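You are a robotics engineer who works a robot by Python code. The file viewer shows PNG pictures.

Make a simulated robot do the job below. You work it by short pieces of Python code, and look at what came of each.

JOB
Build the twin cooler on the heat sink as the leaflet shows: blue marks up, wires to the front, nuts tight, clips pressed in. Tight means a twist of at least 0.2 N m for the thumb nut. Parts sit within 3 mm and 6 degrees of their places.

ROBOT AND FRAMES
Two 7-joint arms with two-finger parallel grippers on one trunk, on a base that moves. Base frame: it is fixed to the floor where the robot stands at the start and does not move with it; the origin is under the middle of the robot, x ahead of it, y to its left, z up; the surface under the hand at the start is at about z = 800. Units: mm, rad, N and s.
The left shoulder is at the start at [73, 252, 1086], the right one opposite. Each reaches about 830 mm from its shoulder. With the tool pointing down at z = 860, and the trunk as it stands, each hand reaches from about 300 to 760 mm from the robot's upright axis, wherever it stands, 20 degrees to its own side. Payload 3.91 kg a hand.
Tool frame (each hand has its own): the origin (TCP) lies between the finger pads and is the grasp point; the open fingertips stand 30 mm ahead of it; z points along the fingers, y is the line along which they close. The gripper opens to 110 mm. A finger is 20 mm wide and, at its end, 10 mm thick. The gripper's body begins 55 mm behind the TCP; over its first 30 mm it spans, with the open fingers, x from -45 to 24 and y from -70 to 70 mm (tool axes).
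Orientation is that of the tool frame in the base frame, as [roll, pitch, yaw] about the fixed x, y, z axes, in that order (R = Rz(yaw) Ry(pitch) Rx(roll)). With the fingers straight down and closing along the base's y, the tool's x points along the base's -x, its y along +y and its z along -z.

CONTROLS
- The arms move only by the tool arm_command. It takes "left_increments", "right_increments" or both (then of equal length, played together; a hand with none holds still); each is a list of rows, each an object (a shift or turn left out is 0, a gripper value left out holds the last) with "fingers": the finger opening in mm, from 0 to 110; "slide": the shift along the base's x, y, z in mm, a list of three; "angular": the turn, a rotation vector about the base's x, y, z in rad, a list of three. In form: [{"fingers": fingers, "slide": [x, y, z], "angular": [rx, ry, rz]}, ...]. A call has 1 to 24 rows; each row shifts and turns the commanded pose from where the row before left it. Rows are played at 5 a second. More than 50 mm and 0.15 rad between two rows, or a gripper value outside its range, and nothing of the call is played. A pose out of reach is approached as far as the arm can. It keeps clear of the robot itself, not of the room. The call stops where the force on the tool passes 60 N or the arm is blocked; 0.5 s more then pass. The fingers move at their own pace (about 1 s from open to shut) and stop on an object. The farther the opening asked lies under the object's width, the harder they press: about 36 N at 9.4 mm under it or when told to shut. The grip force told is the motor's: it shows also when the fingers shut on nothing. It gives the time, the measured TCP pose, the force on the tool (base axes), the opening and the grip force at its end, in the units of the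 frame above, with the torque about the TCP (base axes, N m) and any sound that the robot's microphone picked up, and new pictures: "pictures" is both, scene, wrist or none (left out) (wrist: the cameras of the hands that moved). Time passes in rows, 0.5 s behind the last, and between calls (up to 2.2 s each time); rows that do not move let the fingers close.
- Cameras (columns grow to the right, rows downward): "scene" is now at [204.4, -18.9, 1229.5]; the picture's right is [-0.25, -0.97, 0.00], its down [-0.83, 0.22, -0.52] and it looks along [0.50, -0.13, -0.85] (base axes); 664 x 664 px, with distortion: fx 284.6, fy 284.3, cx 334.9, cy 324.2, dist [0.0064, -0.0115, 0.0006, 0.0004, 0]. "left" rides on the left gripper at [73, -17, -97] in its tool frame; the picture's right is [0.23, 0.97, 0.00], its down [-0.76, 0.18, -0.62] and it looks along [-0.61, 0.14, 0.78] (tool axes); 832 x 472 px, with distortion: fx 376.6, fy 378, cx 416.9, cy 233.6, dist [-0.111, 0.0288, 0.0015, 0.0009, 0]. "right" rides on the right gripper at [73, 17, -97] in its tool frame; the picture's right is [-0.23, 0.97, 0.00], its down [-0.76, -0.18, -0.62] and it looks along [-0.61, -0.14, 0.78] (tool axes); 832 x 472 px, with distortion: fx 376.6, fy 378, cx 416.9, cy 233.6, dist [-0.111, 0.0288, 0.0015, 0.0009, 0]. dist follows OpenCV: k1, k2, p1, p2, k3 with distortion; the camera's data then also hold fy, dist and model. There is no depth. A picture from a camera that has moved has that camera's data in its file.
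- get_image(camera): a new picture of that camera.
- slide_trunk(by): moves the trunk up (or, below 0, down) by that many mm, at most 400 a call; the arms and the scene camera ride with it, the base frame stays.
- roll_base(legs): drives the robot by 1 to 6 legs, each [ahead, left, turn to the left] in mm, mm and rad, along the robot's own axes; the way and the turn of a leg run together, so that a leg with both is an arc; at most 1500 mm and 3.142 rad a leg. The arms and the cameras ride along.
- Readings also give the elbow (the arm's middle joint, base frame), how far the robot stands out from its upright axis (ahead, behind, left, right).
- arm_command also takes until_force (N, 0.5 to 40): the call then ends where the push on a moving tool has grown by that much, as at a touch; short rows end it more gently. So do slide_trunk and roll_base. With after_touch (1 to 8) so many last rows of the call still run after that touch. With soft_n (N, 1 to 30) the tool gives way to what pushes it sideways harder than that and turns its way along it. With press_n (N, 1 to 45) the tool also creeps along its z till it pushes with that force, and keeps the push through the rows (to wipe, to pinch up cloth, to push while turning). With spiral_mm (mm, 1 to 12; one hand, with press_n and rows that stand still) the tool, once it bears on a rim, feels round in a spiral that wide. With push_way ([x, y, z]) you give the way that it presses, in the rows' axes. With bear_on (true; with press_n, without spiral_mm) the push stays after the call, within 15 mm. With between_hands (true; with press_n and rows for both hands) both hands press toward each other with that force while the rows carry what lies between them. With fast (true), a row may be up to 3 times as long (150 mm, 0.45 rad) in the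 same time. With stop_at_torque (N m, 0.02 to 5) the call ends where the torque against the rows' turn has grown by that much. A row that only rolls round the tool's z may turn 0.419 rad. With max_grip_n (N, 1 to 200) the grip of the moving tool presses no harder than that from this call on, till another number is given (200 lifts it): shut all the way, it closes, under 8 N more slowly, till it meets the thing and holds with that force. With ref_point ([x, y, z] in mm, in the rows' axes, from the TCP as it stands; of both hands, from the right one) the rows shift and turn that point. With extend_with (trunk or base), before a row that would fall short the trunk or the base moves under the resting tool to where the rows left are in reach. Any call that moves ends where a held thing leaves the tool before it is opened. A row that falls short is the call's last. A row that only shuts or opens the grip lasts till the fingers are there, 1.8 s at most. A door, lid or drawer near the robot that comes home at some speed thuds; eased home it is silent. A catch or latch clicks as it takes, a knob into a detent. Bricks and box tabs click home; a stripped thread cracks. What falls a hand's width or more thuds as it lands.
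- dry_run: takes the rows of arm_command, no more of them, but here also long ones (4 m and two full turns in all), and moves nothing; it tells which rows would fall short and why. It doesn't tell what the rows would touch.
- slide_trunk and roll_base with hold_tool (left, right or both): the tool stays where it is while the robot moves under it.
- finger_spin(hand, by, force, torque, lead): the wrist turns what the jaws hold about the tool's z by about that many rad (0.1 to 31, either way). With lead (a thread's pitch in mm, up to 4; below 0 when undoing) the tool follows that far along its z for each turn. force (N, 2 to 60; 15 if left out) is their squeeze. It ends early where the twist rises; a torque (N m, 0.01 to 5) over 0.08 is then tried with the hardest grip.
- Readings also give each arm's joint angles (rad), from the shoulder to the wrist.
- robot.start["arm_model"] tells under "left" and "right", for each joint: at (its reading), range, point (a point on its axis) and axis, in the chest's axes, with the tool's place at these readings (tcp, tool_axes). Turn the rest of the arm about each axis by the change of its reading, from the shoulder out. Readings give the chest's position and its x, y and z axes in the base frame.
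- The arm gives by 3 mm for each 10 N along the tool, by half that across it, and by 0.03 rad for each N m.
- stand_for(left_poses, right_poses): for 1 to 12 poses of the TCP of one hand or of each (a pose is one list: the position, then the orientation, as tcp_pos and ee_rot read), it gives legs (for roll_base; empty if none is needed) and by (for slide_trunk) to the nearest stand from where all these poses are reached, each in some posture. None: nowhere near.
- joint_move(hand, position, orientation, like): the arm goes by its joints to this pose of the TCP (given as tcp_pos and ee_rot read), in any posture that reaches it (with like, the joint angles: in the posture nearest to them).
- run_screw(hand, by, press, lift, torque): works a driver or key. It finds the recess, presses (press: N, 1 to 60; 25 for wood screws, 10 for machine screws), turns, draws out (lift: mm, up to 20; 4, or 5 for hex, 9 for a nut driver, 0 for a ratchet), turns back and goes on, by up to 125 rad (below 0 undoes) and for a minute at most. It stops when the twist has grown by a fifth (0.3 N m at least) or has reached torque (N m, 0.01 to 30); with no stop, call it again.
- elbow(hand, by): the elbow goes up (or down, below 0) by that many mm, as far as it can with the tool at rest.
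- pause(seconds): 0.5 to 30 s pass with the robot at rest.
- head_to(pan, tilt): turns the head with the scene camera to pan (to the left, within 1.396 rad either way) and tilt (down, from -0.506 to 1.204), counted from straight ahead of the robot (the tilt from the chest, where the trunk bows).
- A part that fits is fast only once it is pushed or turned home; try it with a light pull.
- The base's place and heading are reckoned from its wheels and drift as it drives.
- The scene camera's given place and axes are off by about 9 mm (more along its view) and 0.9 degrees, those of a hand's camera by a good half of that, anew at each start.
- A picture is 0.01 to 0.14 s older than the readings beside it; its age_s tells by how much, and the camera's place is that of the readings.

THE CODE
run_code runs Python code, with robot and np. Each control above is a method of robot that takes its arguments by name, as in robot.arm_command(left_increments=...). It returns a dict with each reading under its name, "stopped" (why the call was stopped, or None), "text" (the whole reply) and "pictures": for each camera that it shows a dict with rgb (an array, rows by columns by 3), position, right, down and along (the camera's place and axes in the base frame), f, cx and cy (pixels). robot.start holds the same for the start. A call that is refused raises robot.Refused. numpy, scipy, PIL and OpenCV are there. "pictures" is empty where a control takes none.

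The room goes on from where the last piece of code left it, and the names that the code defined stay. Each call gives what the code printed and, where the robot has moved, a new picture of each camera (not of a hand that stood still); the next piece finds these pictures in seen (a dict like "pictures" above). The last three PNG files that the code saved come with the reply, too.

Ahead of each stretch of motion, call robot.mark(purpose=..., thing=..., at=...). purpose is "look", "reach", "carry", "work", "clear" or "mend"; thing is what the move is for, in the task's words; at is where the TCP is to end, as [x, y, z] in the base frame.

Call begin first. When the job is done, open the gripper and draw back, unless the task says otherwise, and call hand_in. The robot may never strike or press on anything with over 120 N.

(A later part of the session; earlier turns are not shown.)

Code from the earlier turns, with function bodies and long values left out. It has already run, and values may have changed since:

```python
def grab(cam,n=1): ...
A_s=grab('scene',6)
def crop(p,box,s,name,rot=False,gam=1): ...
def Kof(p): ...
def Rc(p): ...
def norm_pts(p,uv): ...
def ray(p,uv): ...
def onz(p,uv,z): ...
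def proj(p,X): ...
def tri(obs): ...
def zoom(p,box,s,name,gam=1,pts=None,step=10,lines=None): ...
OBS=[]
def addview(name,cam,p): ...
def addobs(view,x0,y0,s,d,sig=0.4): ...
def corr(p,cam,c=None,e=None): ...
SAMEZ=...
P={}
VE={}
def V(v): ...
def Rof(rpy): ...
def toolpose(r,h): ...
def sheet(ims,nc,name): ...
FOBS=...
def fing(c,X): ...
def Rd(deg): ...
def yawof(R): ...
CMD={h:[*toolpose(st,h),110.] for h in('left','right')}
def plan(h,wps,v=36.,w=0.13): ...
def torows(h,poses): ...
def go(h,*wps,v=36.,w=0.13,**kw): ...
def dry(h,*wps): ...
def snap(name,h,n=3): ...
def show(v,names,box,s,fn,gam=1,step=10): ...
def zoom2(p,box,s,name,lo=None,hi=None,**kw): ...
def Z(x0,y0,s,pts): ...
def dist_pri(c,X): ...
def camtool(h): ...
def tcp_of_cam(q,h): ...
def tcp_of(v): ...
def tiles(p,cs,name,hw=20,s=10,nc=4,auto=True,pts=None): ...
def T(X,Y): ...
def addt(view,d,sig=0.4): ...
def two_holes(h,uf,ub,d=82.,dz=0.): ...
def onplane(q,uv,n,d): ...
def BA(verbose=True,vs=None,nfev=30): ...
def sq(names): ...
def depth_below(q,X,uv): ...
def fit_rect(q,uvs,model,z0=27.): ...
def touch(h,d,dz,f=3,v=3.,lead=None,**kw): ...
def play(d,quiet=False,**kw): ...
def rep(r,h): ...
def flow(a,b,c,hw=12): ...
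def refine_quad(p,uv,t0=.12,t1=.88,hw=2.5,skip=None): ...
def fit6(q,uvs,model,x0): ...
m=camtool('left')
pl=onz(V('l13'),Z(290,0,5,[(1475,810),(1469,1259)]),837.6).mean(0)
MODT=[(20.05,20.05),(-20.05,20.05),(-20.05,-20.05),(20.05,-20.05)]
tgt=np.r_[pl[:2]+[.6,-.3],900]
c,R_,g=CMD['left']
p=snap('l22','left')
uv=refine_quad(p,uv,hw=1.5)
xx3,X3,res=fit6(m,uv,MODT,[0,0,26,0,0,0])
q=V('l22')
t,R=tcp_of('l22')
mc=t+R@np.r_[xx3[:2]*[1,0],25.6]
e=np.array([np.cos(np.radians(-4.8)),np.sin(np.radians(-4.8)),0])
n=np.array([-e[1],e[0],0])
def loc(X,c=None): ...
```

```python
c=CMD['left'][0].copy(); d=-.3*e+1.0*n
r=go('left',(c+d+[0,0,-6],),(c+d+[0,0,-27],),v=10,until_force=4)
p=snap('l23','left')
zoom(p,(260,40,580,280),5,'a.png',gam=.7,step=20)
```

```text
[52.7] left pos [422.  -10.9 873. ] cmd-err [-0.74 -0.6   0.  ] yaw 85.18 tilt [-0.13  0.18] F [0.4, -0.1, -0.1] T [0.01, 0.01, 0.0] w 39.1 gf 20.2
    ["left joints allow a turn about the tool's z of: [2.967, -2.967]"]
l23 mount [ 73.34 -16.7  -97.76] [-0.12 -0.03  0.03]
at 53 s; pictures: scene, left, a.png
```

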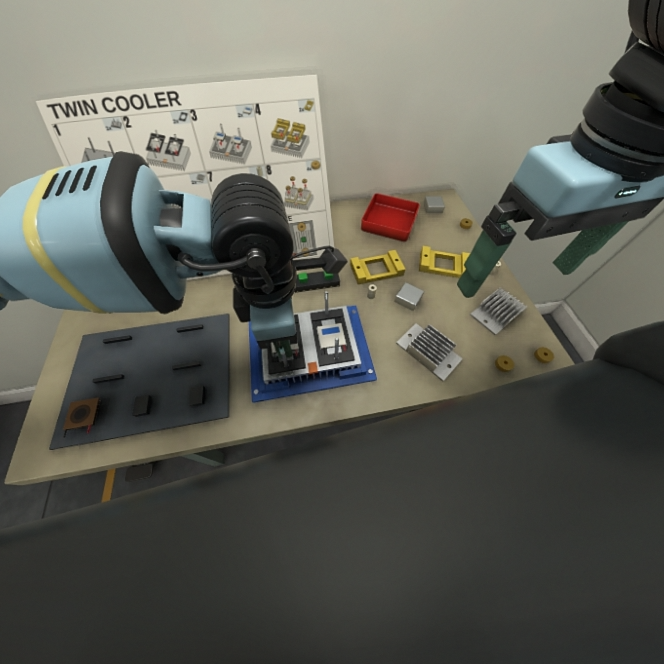

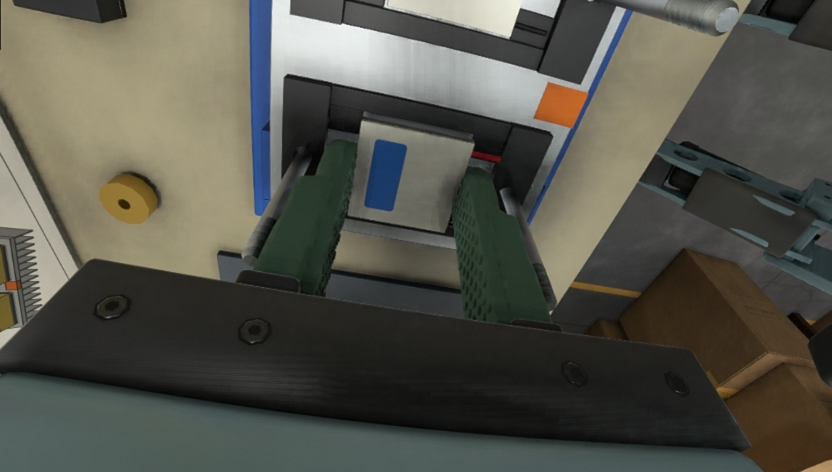

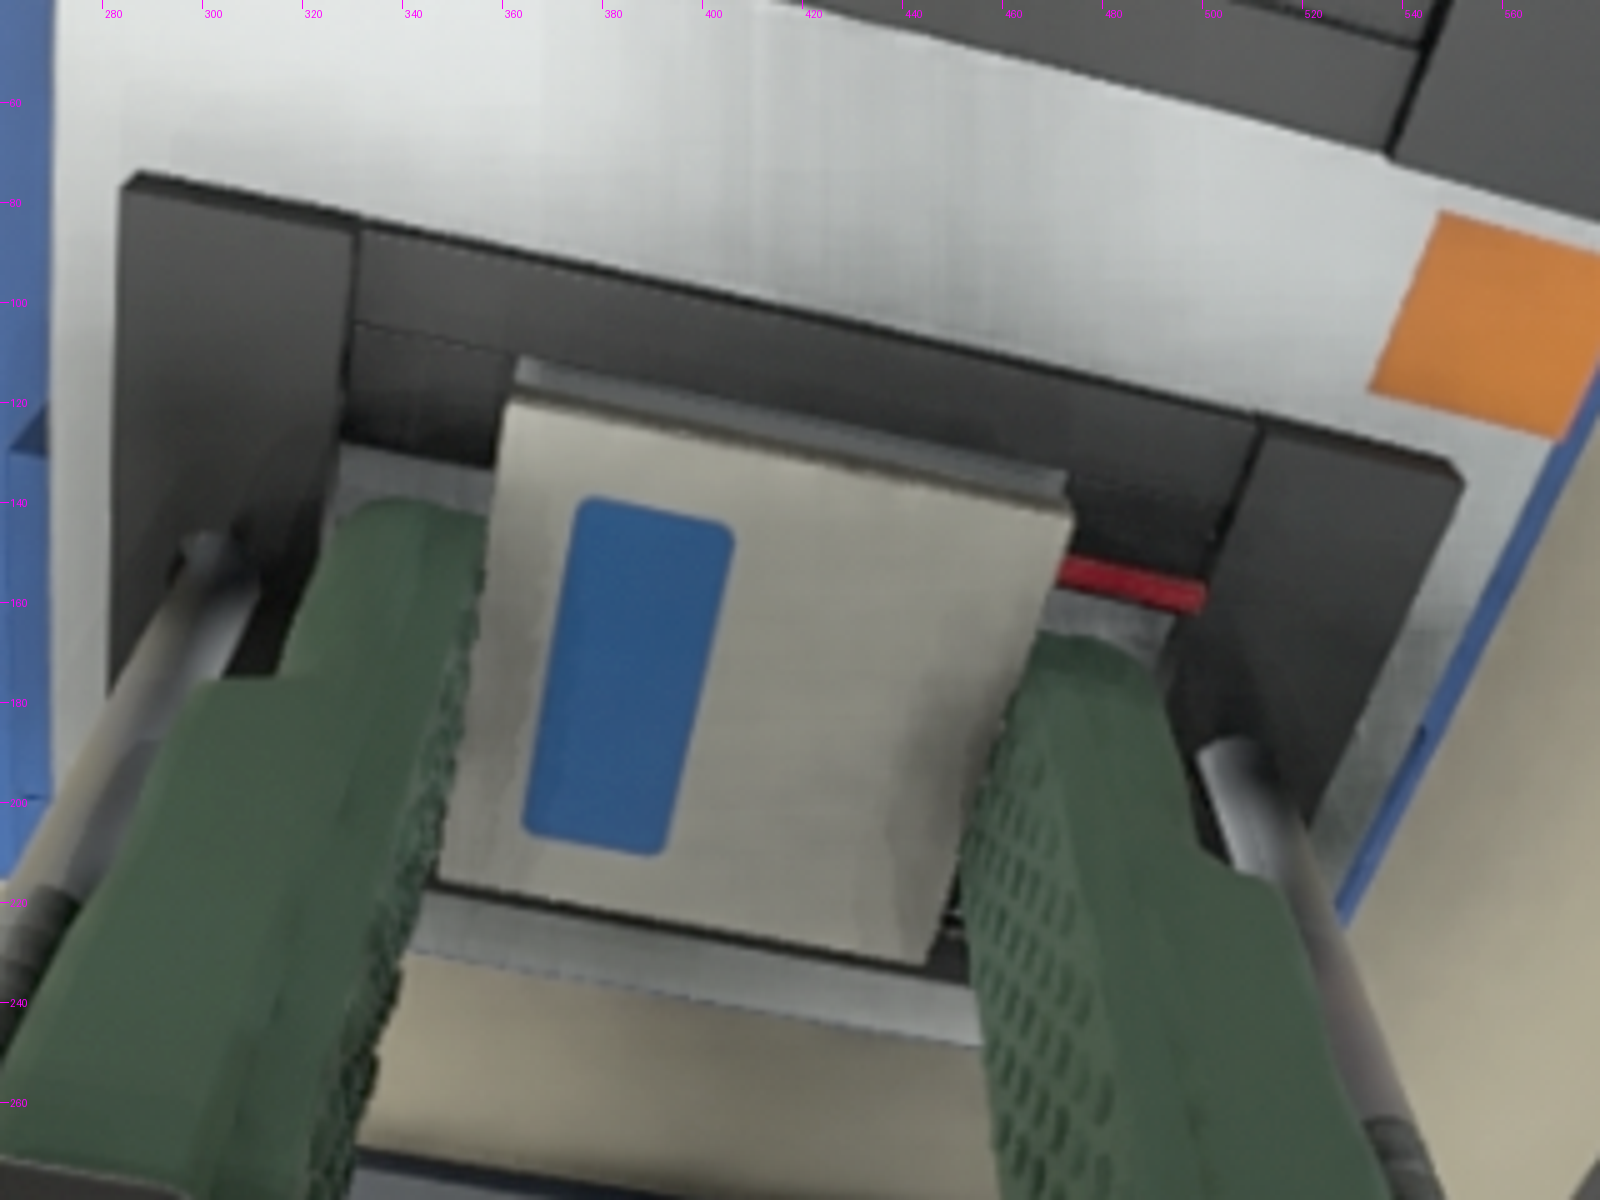

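```python
addobs('l23',260,40,5,dict(oR=(1441,209),oL=(1368,388)),.5)
addobs('l23',0,0,1,dict(nA=(124.2,204.2),tFR=(728,19.5),mBR=(217.7,253.5)),1.)
BA(False)
q=V('l23');t,R=tcp_of('l23');print(t,yawof(R),np.degrees(R[:2,2]),CMD['left'][0])
uvm=Z(260,40,5,[(1075,518),(925,966),(440,877),(508,399)])
x,res=fit_rect(camtool('left'),uvm,MODT);print(x,res);mc=t+R@x[:3];print('module',mc)
print('outer corners top',loc(onz(q,Z(260,40,5,[(120,188),(1466,484)]),840.3)),'bottom',loc(onz(q,Z(260,40,5,[(140,169),(1450,460)]),835.8)))
print('rail top',loc(onz(q,Z(260,40,5,[(518,355),(1065,472)]),838.8)))
print('pad edge',loc(onz(q,Z(260,40,5,[(341,443),(493,469)]),837.5)))
```

```text
cost 116.8 rms 0.26 big: [] GP [ 0.81  9.78 29.76] [0.2  0.09 0.66] fing rms 0.55
left mount [ 71.16 -11.81 -97.37] [ 0.29 -0.31  0.22] sd [0.18 0.37 0.39]
right mount [ 80.82  21.24 -98.99] [-0.25  0.4  -0.2 ] sd [0.37 0.51 0.53]
[422.2  -10.95 872.63] 85.14474909084876 [-0.25  0.22] [422.74 -10.3  873.  ]
[ 0.99 -0.04 24.49 -0.  ] [ 0.31  0.49  0.28 -0.51 -0.19 -0.25 -0.38  0.15]
module [422.05 -11.85 848.14]
outer corners top [[ 48.43 -26.55]
 [-49.55 -26.34]] bottom [[ 48.33 -26.62]
 [-49.67 -26.33]]
rail top [[ 20.26 -19.74]
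 [-20.52 -19.68]]
pad edge [[ 32.33  -9.85]
 [ 20.94 -10.13]]
at 53 s; pictures: none, as the robot has not moved
```

```python
d=-.4*e+.8*n
r=touch('left',d[:2],9,f=3,v=2.5,lead=2.5)
p=snap('l24','left')
zoom(p,(260,40,580,280),5,'a.png',gam=.7,step=20)
```

```text
[54.3] left pos [422.8 -10.8 865.5] cmd-err [ 0.39 -1.33  1.5 ] yaw 85.18 tilt [-0.13  0.18] F [-1.0, -0.3, 0.5] T [-0.01, 0.01, -0.01] w 39.1 gf 19.3
    ["left joints allow a turn about the tool's z of: [2.793, -2.967]", "stopped in row 5 (left hand): the force on the tool changed by as much as was asked; the commanded pose now lies on the row's line, as far along as the tool got"]
l24 mount [ 73.87 -15.24 -97.86] [-0.09  0.06  0.01]
at 54 s; pictures: scene, left, a.png
```

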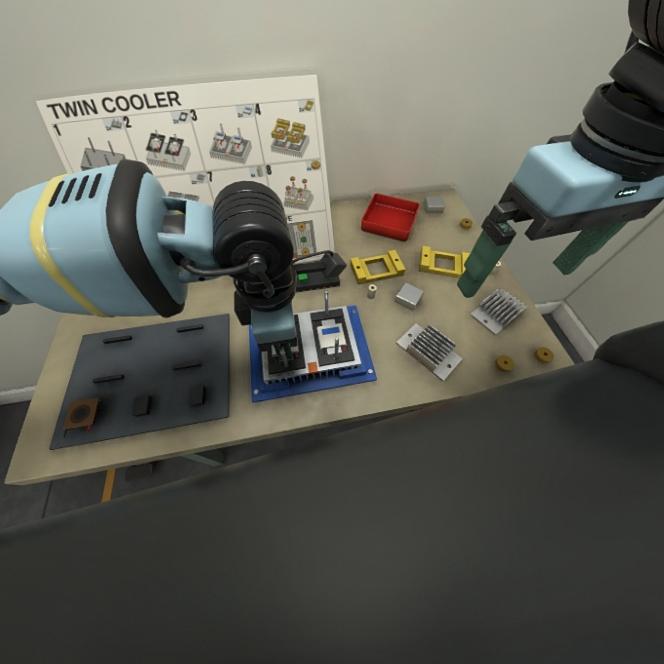

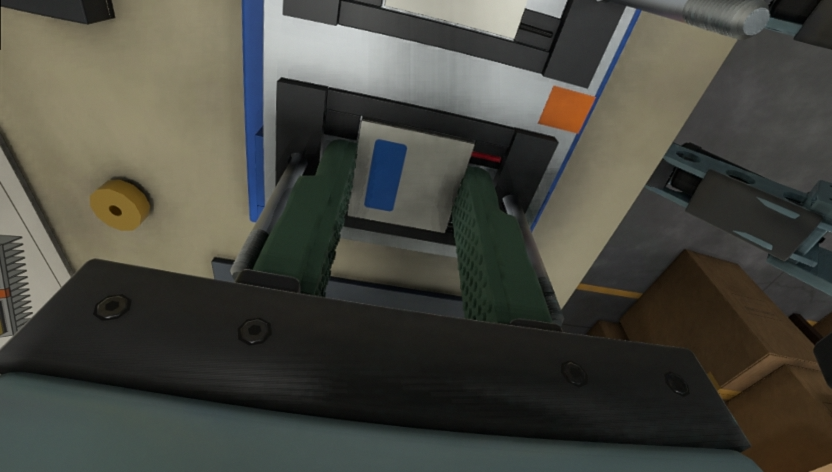

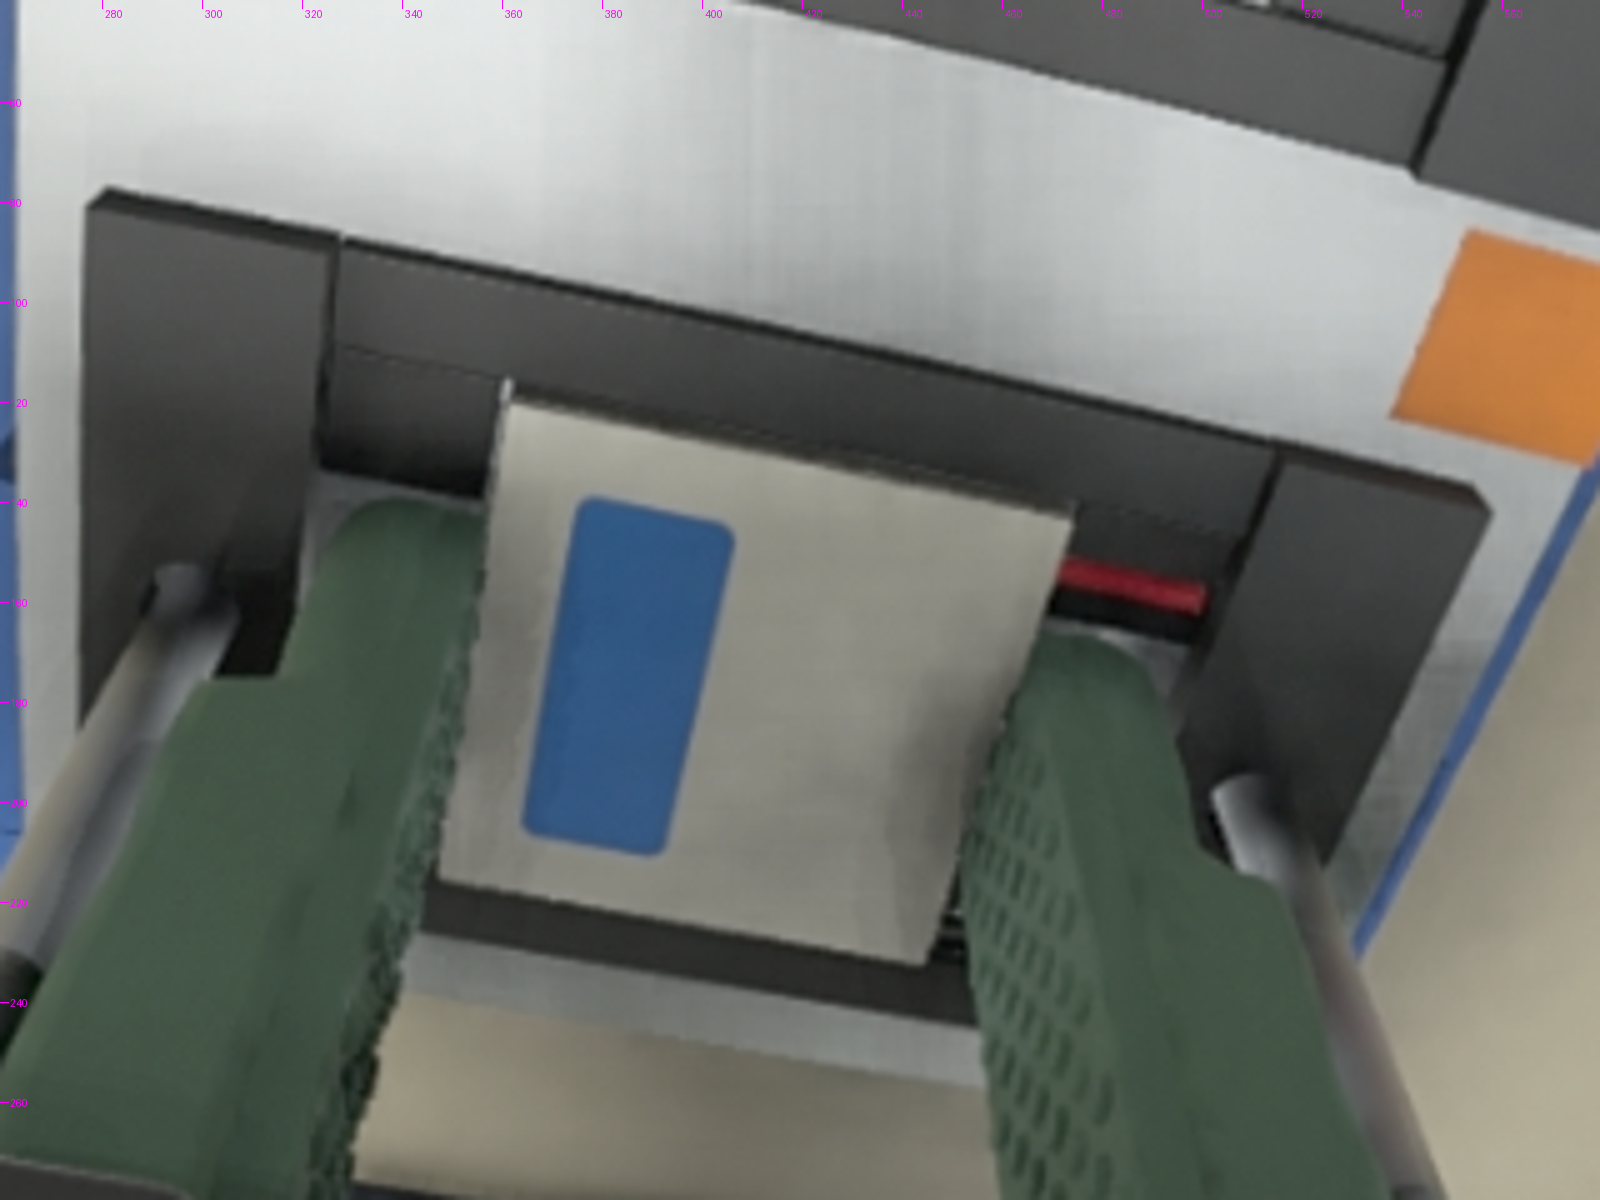

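```python
robot.mark(purpose='clear',thing='second module with blue mark',at=[422.4,-9.5,940])
r=go('left',(None,None,43.5))
c=CMD['left'][0].copy()
r=go('left',(c+[0,0,15],),([c[0],c[1],940],),v=25)
p=snap('l25','left')
zoom(p,(260,0,580,240),5,'a.png',gam=.7,step=20)
for a,b in(('Y1l','Y1r'),('Y2l','Y2r'),('F1b','F1f'),('F2b','F2f')):
    d=P[a]-P[b];print(a,(P[a]+P[b])/2,np.degrees(np.arctan2(d[1],d[0])),np.linalg.norm(d))
CMD['right'][0],CMD['right'][1]=toolpose(r,'right'); CMD['right'][1]=Rd(0)
y1=(P['Y1l']+P['Y1r'])/2;y2=(P['Y2l']+P['Y2r'])/2
for yw in(89.5,-90.5):
    dry('right',([*y1[:2],920],Rd(yw)),([*y1[:2],833],),([*y1[:2],940],),([421,-11,945],Rd(-4.8)),([421,-11,873],))
```

```text
[55.0] left pos [421.9 -10.6 867. ] cmd-err [-0.51 -1.13  1.5 ] yaw 85.18 tilt [-0.13  0.18] F [0.1, -0.3, 1.0] T [0.0, 0.01, 0.0] w 43.0 gf 0.0
    ["left joints allow a turn about the tool's z of: [2.793, -2.967]"]
[56.2] left pos [422.6 -11.4 941.7] cmd-err [ 0.19 -1.93  1.7 ] yaw 85.18 tilt [-0.13  0.18] F [0.3, 0.6, 1.1] T [0.0, 0.03, -0.01] w 43.0 gf 0.1
    ["left joints allow a turn about the tool's z of: [2.793, -3.491]"]
l25 mount [ 71.91 -15.88 -97.66] [-0.13 -0.13  0.03]
Y1l [ 561.04 -224.08  819.68] 89.39627055967514 81.98936779026906
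Y2l [ 537.2  -364.25  819.67] 61.8800374733117 82.04447803348023
F1b [ 361.49 -246.46  803.57] 28.81170002236878 81.92424298854853
F2b [ 403.67 -411.24  803.57] -68.15563947753337 82.11315200375289
right hand would fall short: row 4, 5 (row 4: the arm would meet the other arm; short by 94.0 mm and 0.611 rad; the last pose is in reach with the trunk moved by 150.0 mm; with extend_with the robot looks for a place from which the rows are in reach)
right hand would fall short: row 4, 5 (row 4: the arm would meet the other arm; short by 115.0 mm and 0.663 rad; the last pose is in reach with the trunk moved by 150.0 mm; with extend_with the robot looks for a place from which the rows are in reach)
at 56 s; pictures: scene, left, a.png
```

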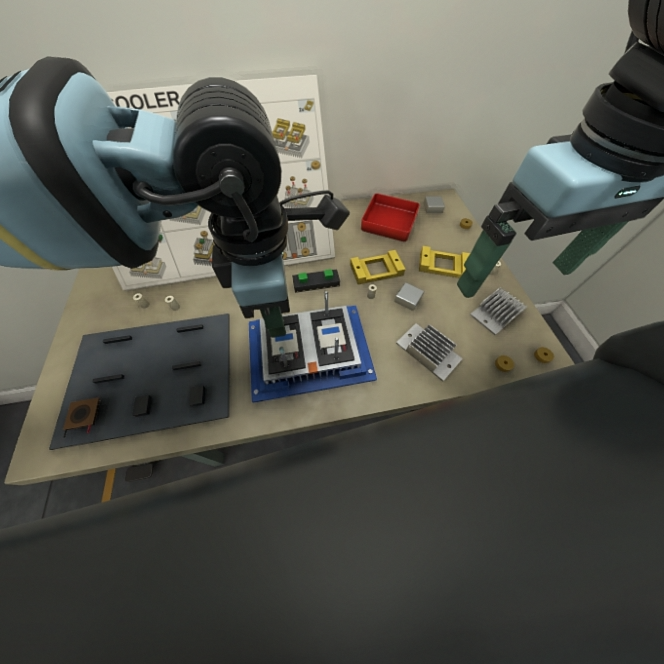

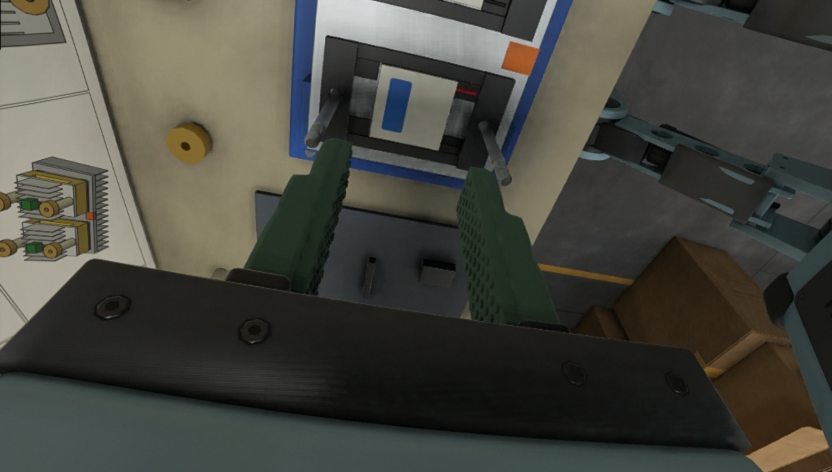

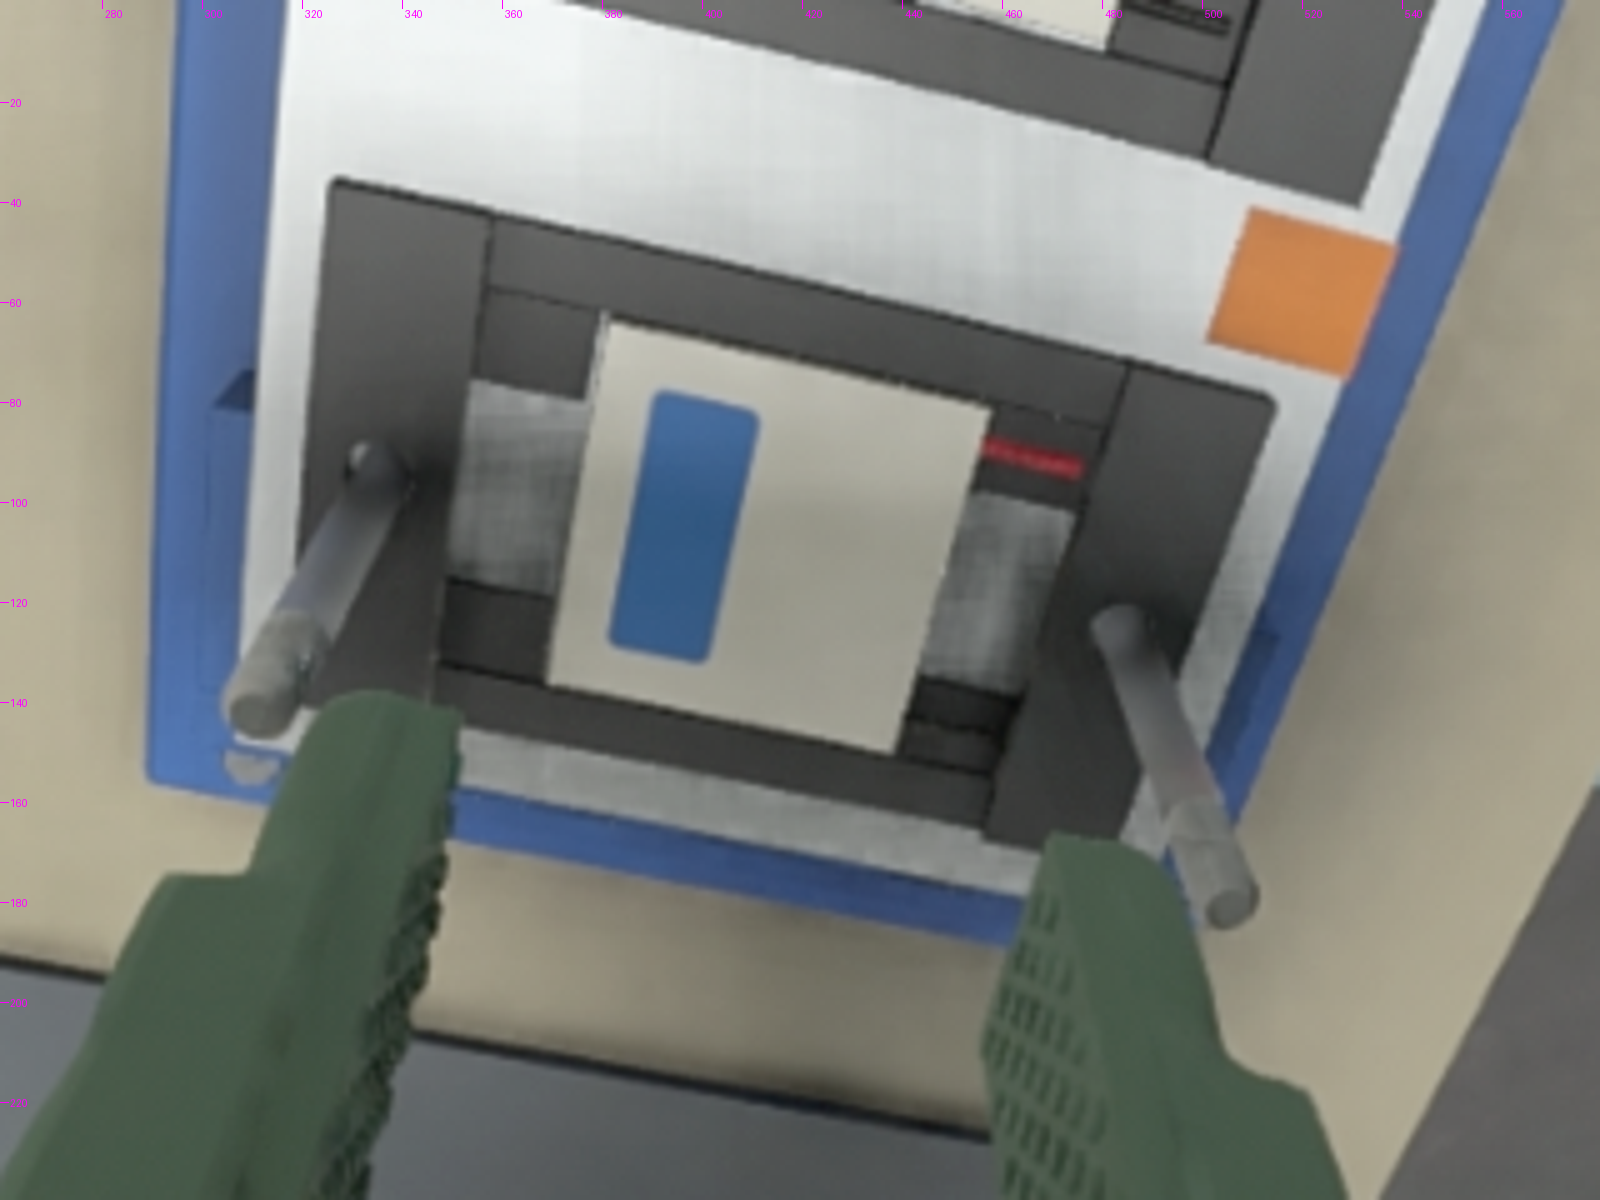

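```python
addobs('l25',260,0,5,dict(oR=(1250,206),oL=(1207,342),tBL=(257,715),tFL=(1229,906)),.5)
robot.mark(purpose='reach',thing='yellow frame',at=[*y1[:2],833])
c=CMD['left'][0].copy()
L=plan('left',[([450,60,950],Rd(55),34),([545,200,935],Rd(0))],v=22)
Rr=plan('right',[([500,-240,985],Rd(-55),80),([y1[0],y1[1]+12,915],Rd(-90.6))],v=30)
print(len(L),len(Rr))
r=play({'left':L,'right':Rr})
pl_=snap('l26','left'); p=snap('r1','right')
show('r1',['Y1l','Y1r','Y2l','Y2r','sC','B1a','B1b','B1c','B1d','nB'],(150,0,750,360),2.7,'a.png',gam=.8,step=20)
```

```text
13 14
[59.4] left pos [544.  197.  934.9] cmd-err [-1.  -3.  -0.1] yaw 0.15 tilt [-0.17 -0.03] F [0.1, 0.5, 1.0] T [-0.03, 0.03, -0.01] w 33.7 gf 0.1
    ["left joints allow a turn about the tool's z of: [0.698, -5.061]", "right joints allow a turn about the tool's z of: [0.524, -5.411]"]
[59.4] right pos [ 561.3 -210.8  914.3] cmd-err [ 0.26  1.28 -0.7 ] yaw -90.56 tilt [-0.15  0.06] F [0.5, 0.5, -0.1] T [0.0, -0.01, -0.02] w 79.9 gf 0.0
    ["left joints allow a turn about the tool's z of: [0.698, -5.061]", "right joints allow a turn about the tool's z of: [0.524, -5.411]"]
l26 mount [ 73.24 -17.07 -97.87] [-0.12 -0.26 -0.09]
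r1 mount [ 73.17  16.94 -95.77] [-0.03  0.1  -0.1 ]
at 59 s; pictures: scene, right, left, a.png
```

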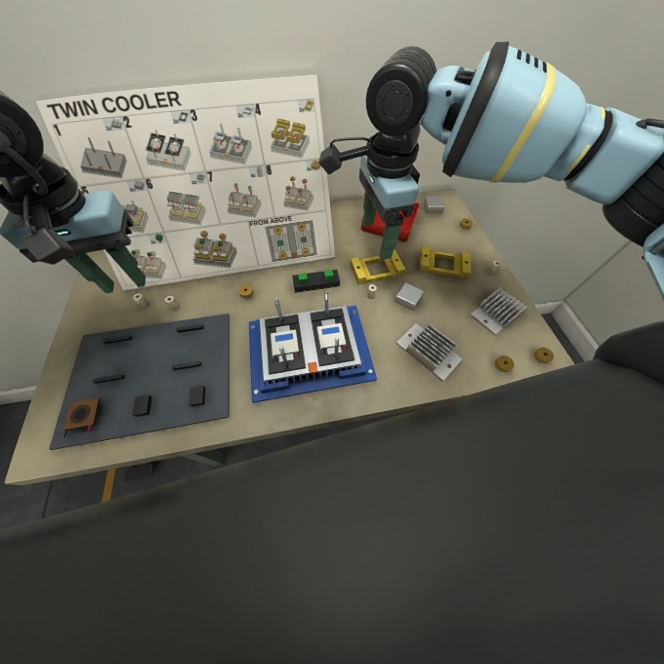

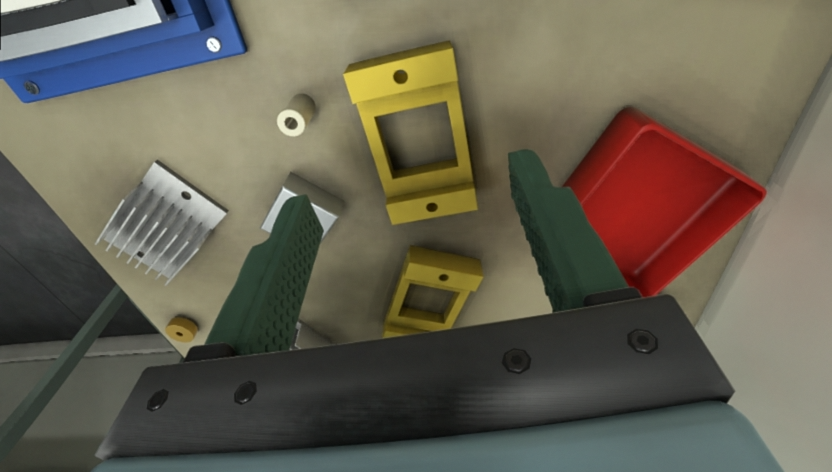

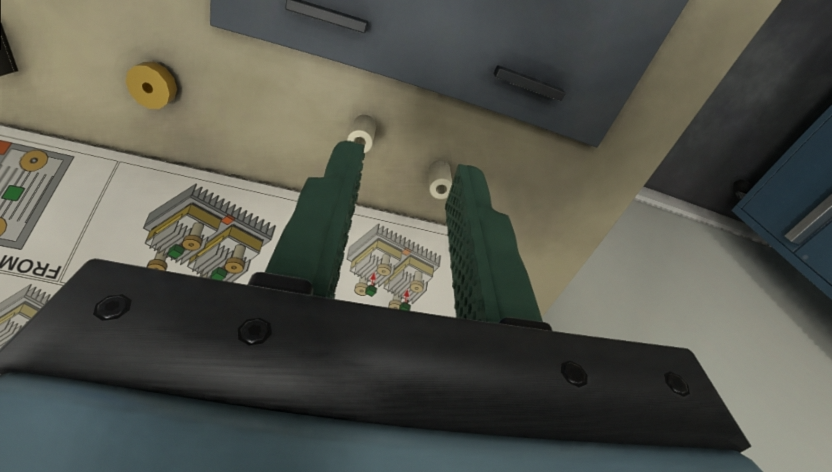

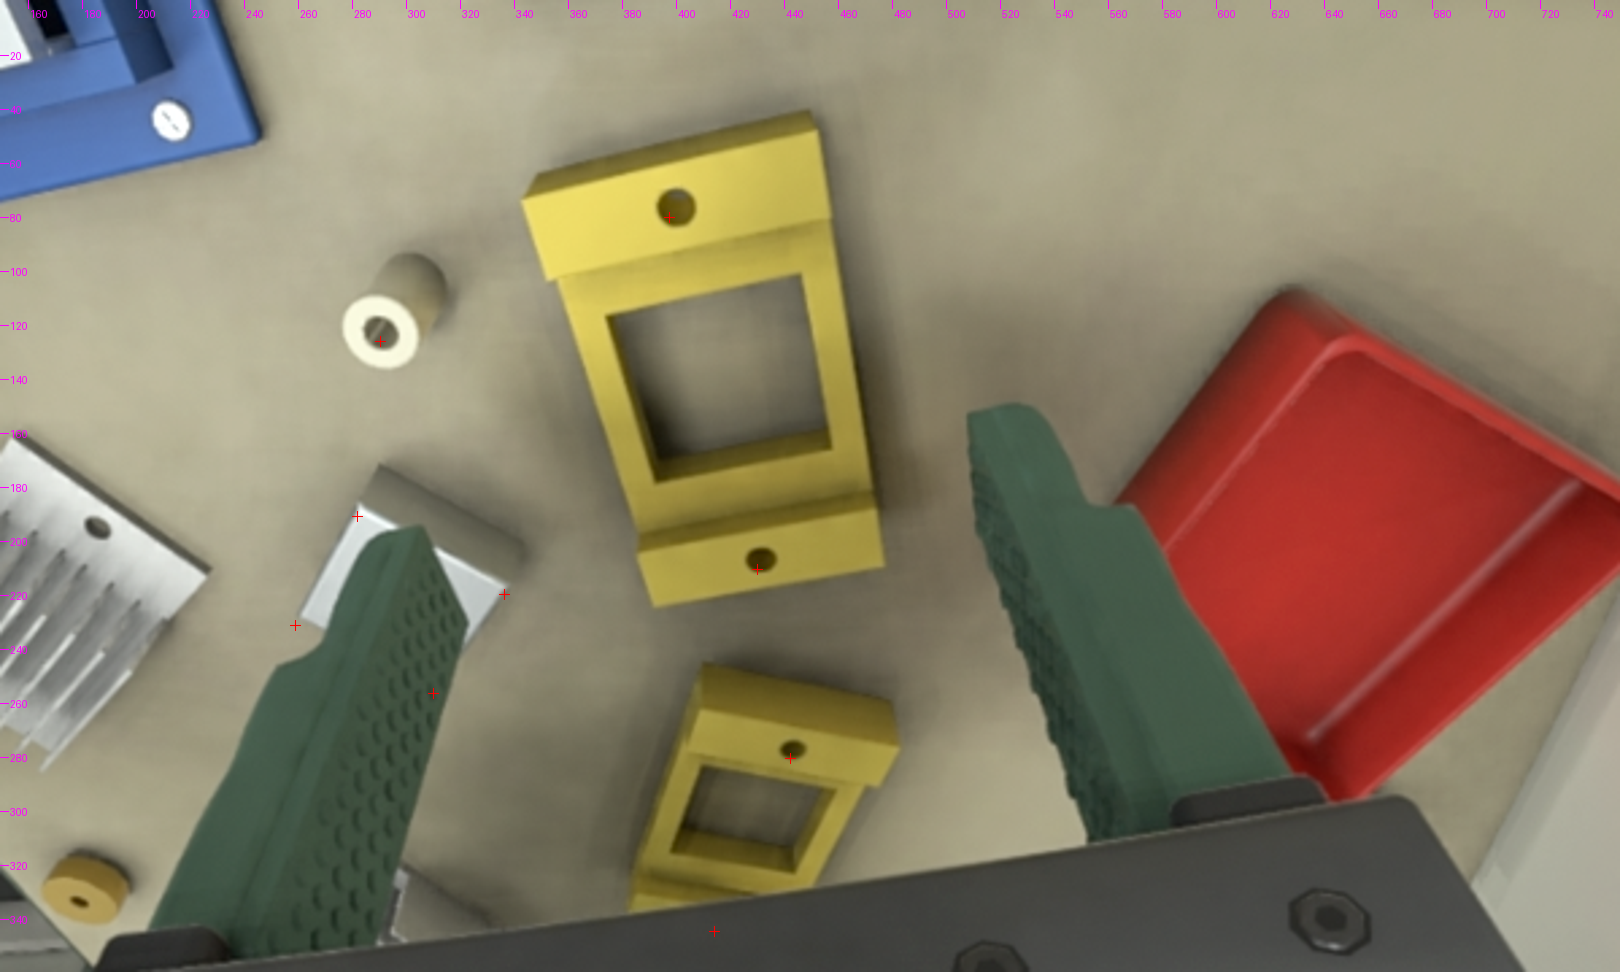

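```python
addobs('r1',150,0,2.7,dict(Y1l=(677,207),Y1r=(761,560),Y2l=(793,750),sC=(381,333),scBR=(171,120),F1b=(97,528),nC=(79,902)),.5)
addobs('r1',150,0,2.7,dict(B1d=(359,505),B1a=(508,585),B1c=(298,617),F1c1=(208,575),F1c2=(11,438)),.8)
tiles(p,[(508,152),(306,194),(323,230),(511,180)],'b.png')
zoom(p,(330,30,500,235),7,'a.png')
s2=snap('s2','scene',6)
zoom(s2,(410,185,520,290),10,'c.png')
```

```text
at 59 s; pictures: b.png, a.png, c.png
```

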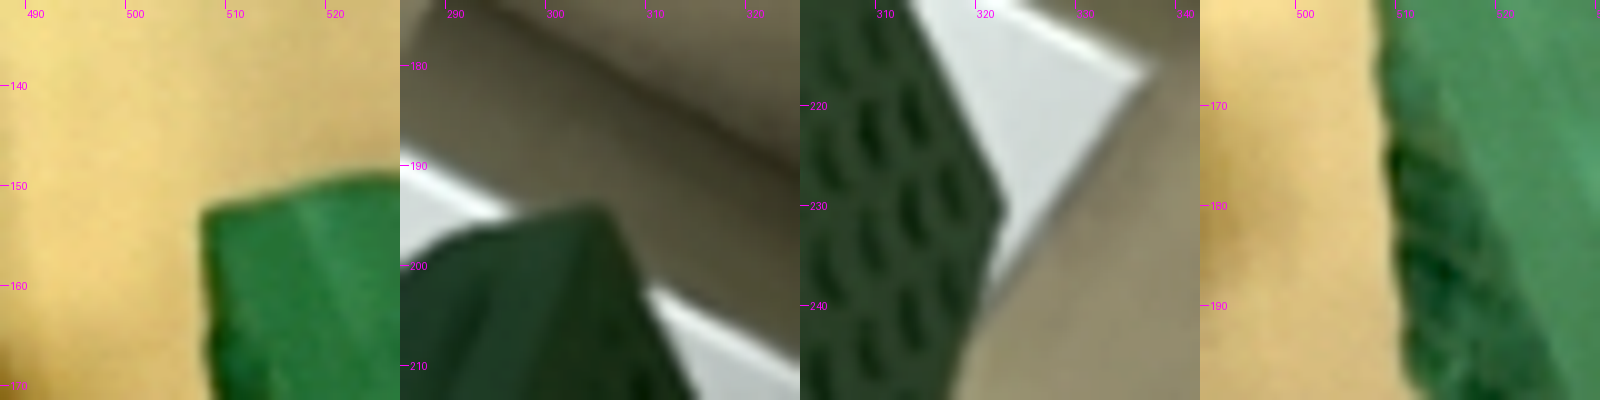

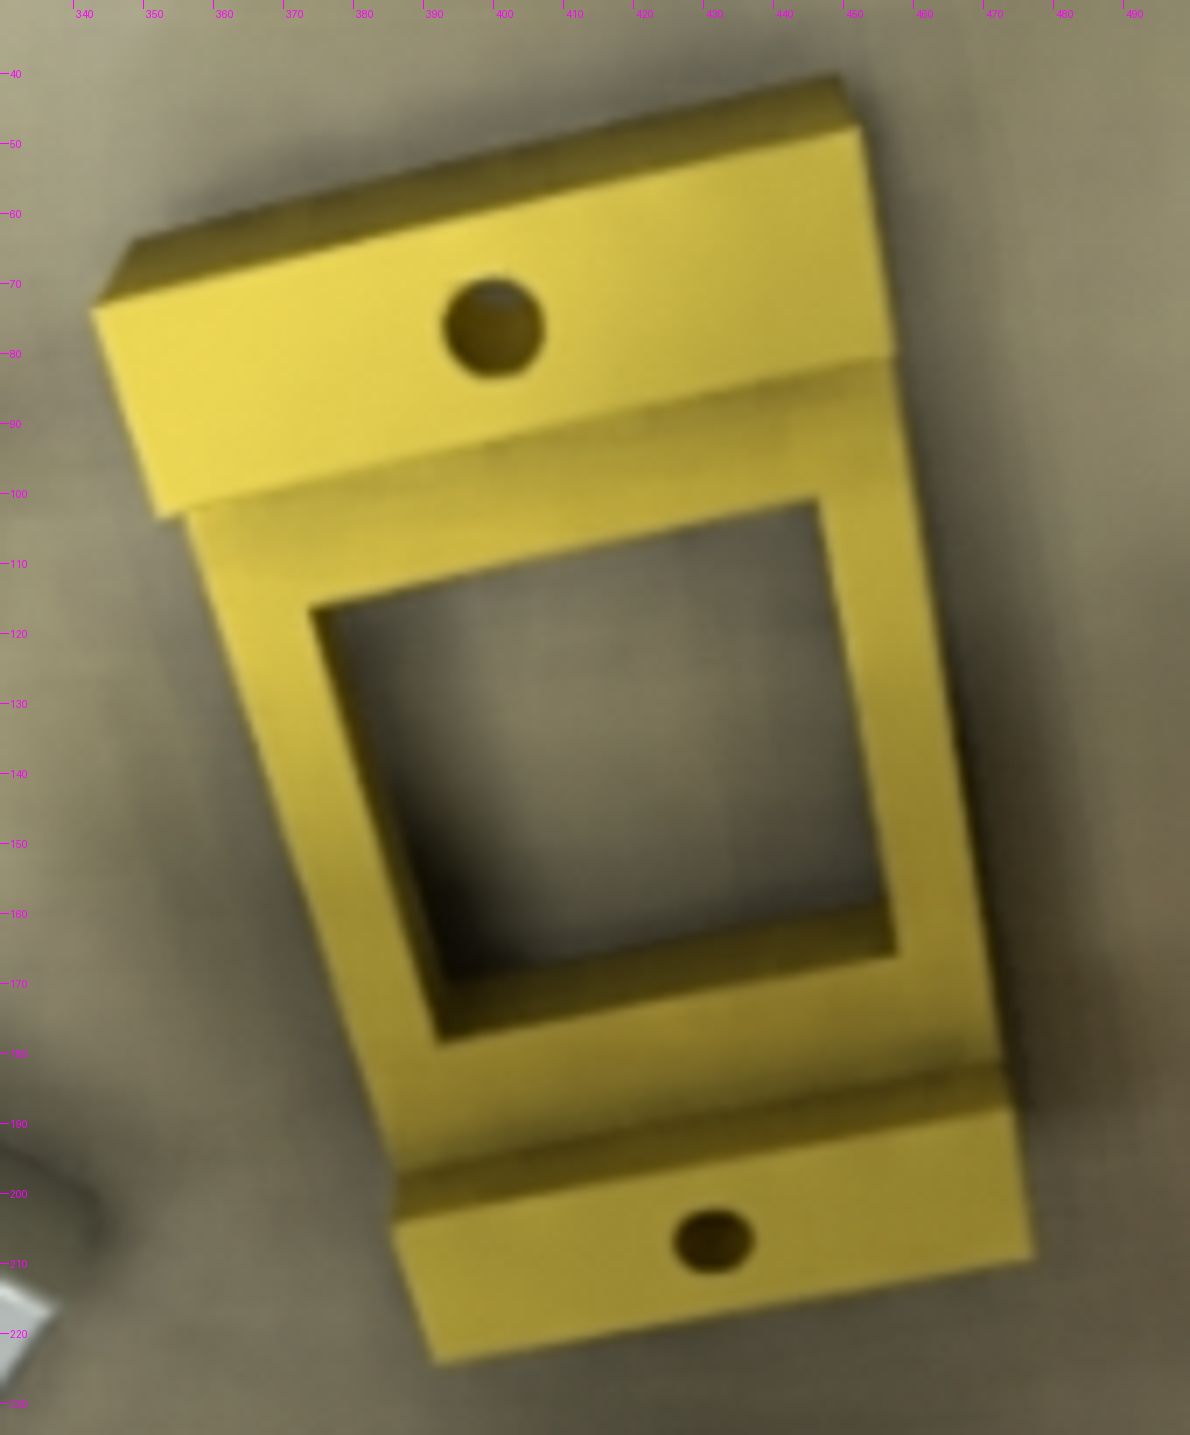

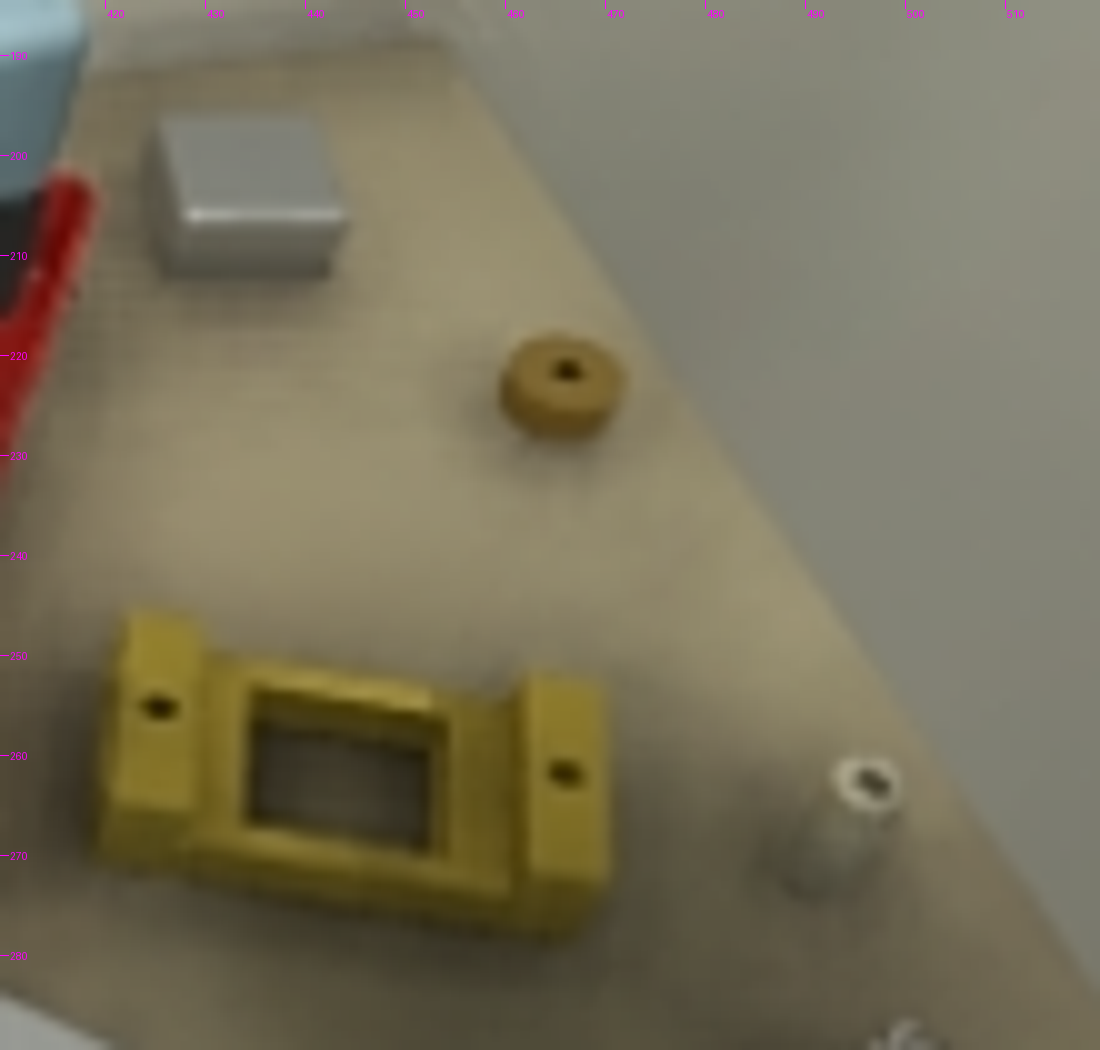

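```python
FOBS['right']+=[((1,1),79.9,T(201,211)),((1,-1),79.9,T(606,201)),((-1,-1),79.9,T(1011,209))]
addobs('r1',330,30,7,dict(Y1l=(493,327),Y1r=(713,1242)))
addobs('s2',410,185,10,dict(Y2l=(159,707),Y2r=(565,773),nB=(567,371),sD=(869,782),B2a=(160,117),B2b=(317,118),B2c=(349,213),B2d=(183,212)))
# carry static points from the first scene picture to this one
q=V('s2')
for nme in('nC','nD','sC','nA','F1b','F1f','F2f','scFR','scFL','cL','cR','Y1l'):
    o=[o for o in OBS if o[0]=='s0' and o[1]==nme]
    if o:
        f=flow(A_s,s2,[o[0][2]],hw=5)[0]; OBS.append(('s2',nme,o[0][2]+f,.5))
SAMEZ[[i for i,g in enumerate(SAMEZ) if 'sA' in g][0]]+=['sD']; SAMEZ[[i for i,g in enumerate(SAMEZ) if 'B1a' in g][0]]+=['B2a','B2b','B2c','B2d']
BA(['tFL','Y1l','Y1r','Y2l','Y2r','sC','sD','nB','nC','nD','B1a','B1b','B1c','B1d','B2a','B2b','B2c','B2d','F1b','F1f','F2b','F2f'])
q=V('r1');t,R=tcp_of('r1');print(t,yawof(R),CMD['right'][0],VE['r1'])
y1=(P['Y1l']+P['Y1r'])/2
print('top',onz(q,Z(330,30,7,[(91,311),(861,125),(1036,1257),(435,1366),(156,519),(390,1227)]),y1[2])-y1)
print('H',depth_below(q,onz(q,Z(330,30,7,[(91,311)])[0],y1[2]),Z(330,30,7,[(134,239)])[0]),'step',depth_below(q,onz(q,Z(330,30,7,[(390,1227)])[0],y1[2]),Z(330,30,7,[(395,1172)])[0]))
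print('window',onz(q,Z(330,30,7,[(309,607),(820,496),(899,956),(437,1047)]),y1[2]-7)-y1)
print('hole',onz(q,Z(330,30,7,[(442,329),(545,325)]),y1[2])-y1)
```

```text
cost 33683.2 rms 5.22 big: [('s0', 'cR', array([1.2, 0.8])), ('s0', 'nC', array([8.8, 0.3])), ('s0', 'F2f', array([-13.1,  -7.1])), ('s0', 'F2b', array([-1.9,  2.2])), ('r0', 'nD', array([ 0.8, -1.9])), ('r0', 'nC', array([-13.2,  -4.2])), ('r0', 'F1f', array([-0.2, -1.2])), ('r0', 'F1c2', array([-1.3, -0.8])), ('r0', 'F1c1', array([-1.2, -0.8])), ('r0', 'F2f', array([20.5, 15.3])), ('r0', 'F2b', array([ 4.8, -2.9])), ('r0', 'Y2r', array([-1.1, -1.7])), ('r0', 'nB', array([-1.8, -0.8])), ('l0', 'nA', array([-1.6, -1.3])), ('l12', 'pFL', array([1.4, 0.4])), ('r1', 'F1b', array([ 2.4, -2.6])), ('r1', 'nC', array([-1.4,  6.4])), ('r1', 'F1c1', array([ 2.4, -2.3])), ('r1', 'F1c2', array([ 1.6, -2.9])), ('s2', 'Y2l', array([-3.4, -2.2])), ('s2', 'Y2r', array([-2.7, -2.5])), ('s2', 'nB', array([-4. , -1.7])), ('s2', 'nC', array([-61.4,  -3.3])), ('s2', 'nD', array([ 0.8, -6.8])), ('s2', 'sC', array([-2.6, -1.7])), ('s2', 'nA', array([-4. ,  1.8])), ('s2', 'F1b', array([-0.8, -1.7])), ('s2', 'F1f', array([ 0.4, -2.8])), ('s2', 'F2f', array([99.1, 29.3])), ('s2', 'scFR', array([-0.1, -1.3])), ('s2', 'cL', array([-2.7,  0.4])), ('s2', 'cR', array([-2.7,  0. ])), ('s2', 'Y1l', array([-3.4, -0.7]))] GP [ 0.81  9.84 30.19] [0.17 0.08 0.59] fing rms 0.53
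left mount [ 71.82 -11.73 -96.59] [ 0.01 -0.4   0.2 ] sd [0.17 0.34 0.37]
right mount [ 82.62  21.14 -97.38] [-1.04  0.57 -0.19] sd [0.31 0.46 0.48]
tFL [379.52  -7.02 899.65] [0.31 0.26 0.45]
Y1l [ 561.68 -182.62  820.59] [0.46 0.39 0.58]
Y1r [ 560.59 -264.47  820.6 ] [0.5  0.43 0.57]
Y2l [ 555.97 -327.77  820.57] [0.57 0.55 0.58]
Y2r [ 514.99 -398.93  820.62] [0.79 0.64 0.58]
sC [ 500.79 -190.26  826.22] [0.43 0.36 0.53]
sD [ 482.91 -451.28  826.28] [1.25 1.32 0.54]
nB [ 629.42 -467.07  818.  ] [1.07 0.92 0.61]
nC [ 298.38 -360.48  818.09] [0.57 0.59 0.61]
nD [ 298.86 -422.5   817.91] [0.63 0.73 0.61]
B1a [ 500.8  -257.52  820.37] [0.54 0.46 0.57]
B1b [ 471.36 -282.53  820.38] [0.57 0.5  0.57]
B1c [ 446.64 -254.11  820.37] [0.5  0.44 0.57]
B1d [ 475.88 -228.92  820.36] [0.5  0.42 0.57]
B2a [ 733.44 -427.46  820.37] [2.   1.61 0.57]
B2b [ 721.99 -464.    820.37] [2.   1.69 0.57]
B2c [ 685.52 -452.25  820.37] [1.84 1.59 0.57]
B2d [ 697.26 -414.8   820.37] [1.84 1.52 0.57]
F1b [ 397.66 -226.73  801.64] [0.42 0.39 0.55]
F1f [ 325.87 -265.42  801.4 ] [0.47 0.47 0.56]
F2b [ 418.33 -442.41  801.67] [0.72 0.64 0.56]
F2f [ 410.34 -358.51  800.73] [0.63 0.61 0.56]
[ 560.8  -210.65  913.82] -90.47178436825436 [ 561.04 -212.08  915.  ] [-0.11  0.97  0.54 -0.01  0.   -0.  ]
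top [[-26.61  48.96   0.  ]
 [ 28.62  48.74   0.  ]
 [ 27.52 -48.98   0.  ]
 [-28.24 -48.8    0.  ]
 [-27.04  33.29   0.  ]
 [-27.91 -32.72   0.  ]]
H 18.800000000000004 step 8.5
window [[-19.47  21.35  -7.  ]
 [ 21.08  20.99  -7.  ]
 [ 20.39 -20.03  -7.  ]
 [-20.4  -19.85  -7.  ]]
hole [[-2.75 41.76  0.  ]
 [ 4.42 40.34  0.  ]]
at 59 s; pictures: none, as the robot has not moved
```

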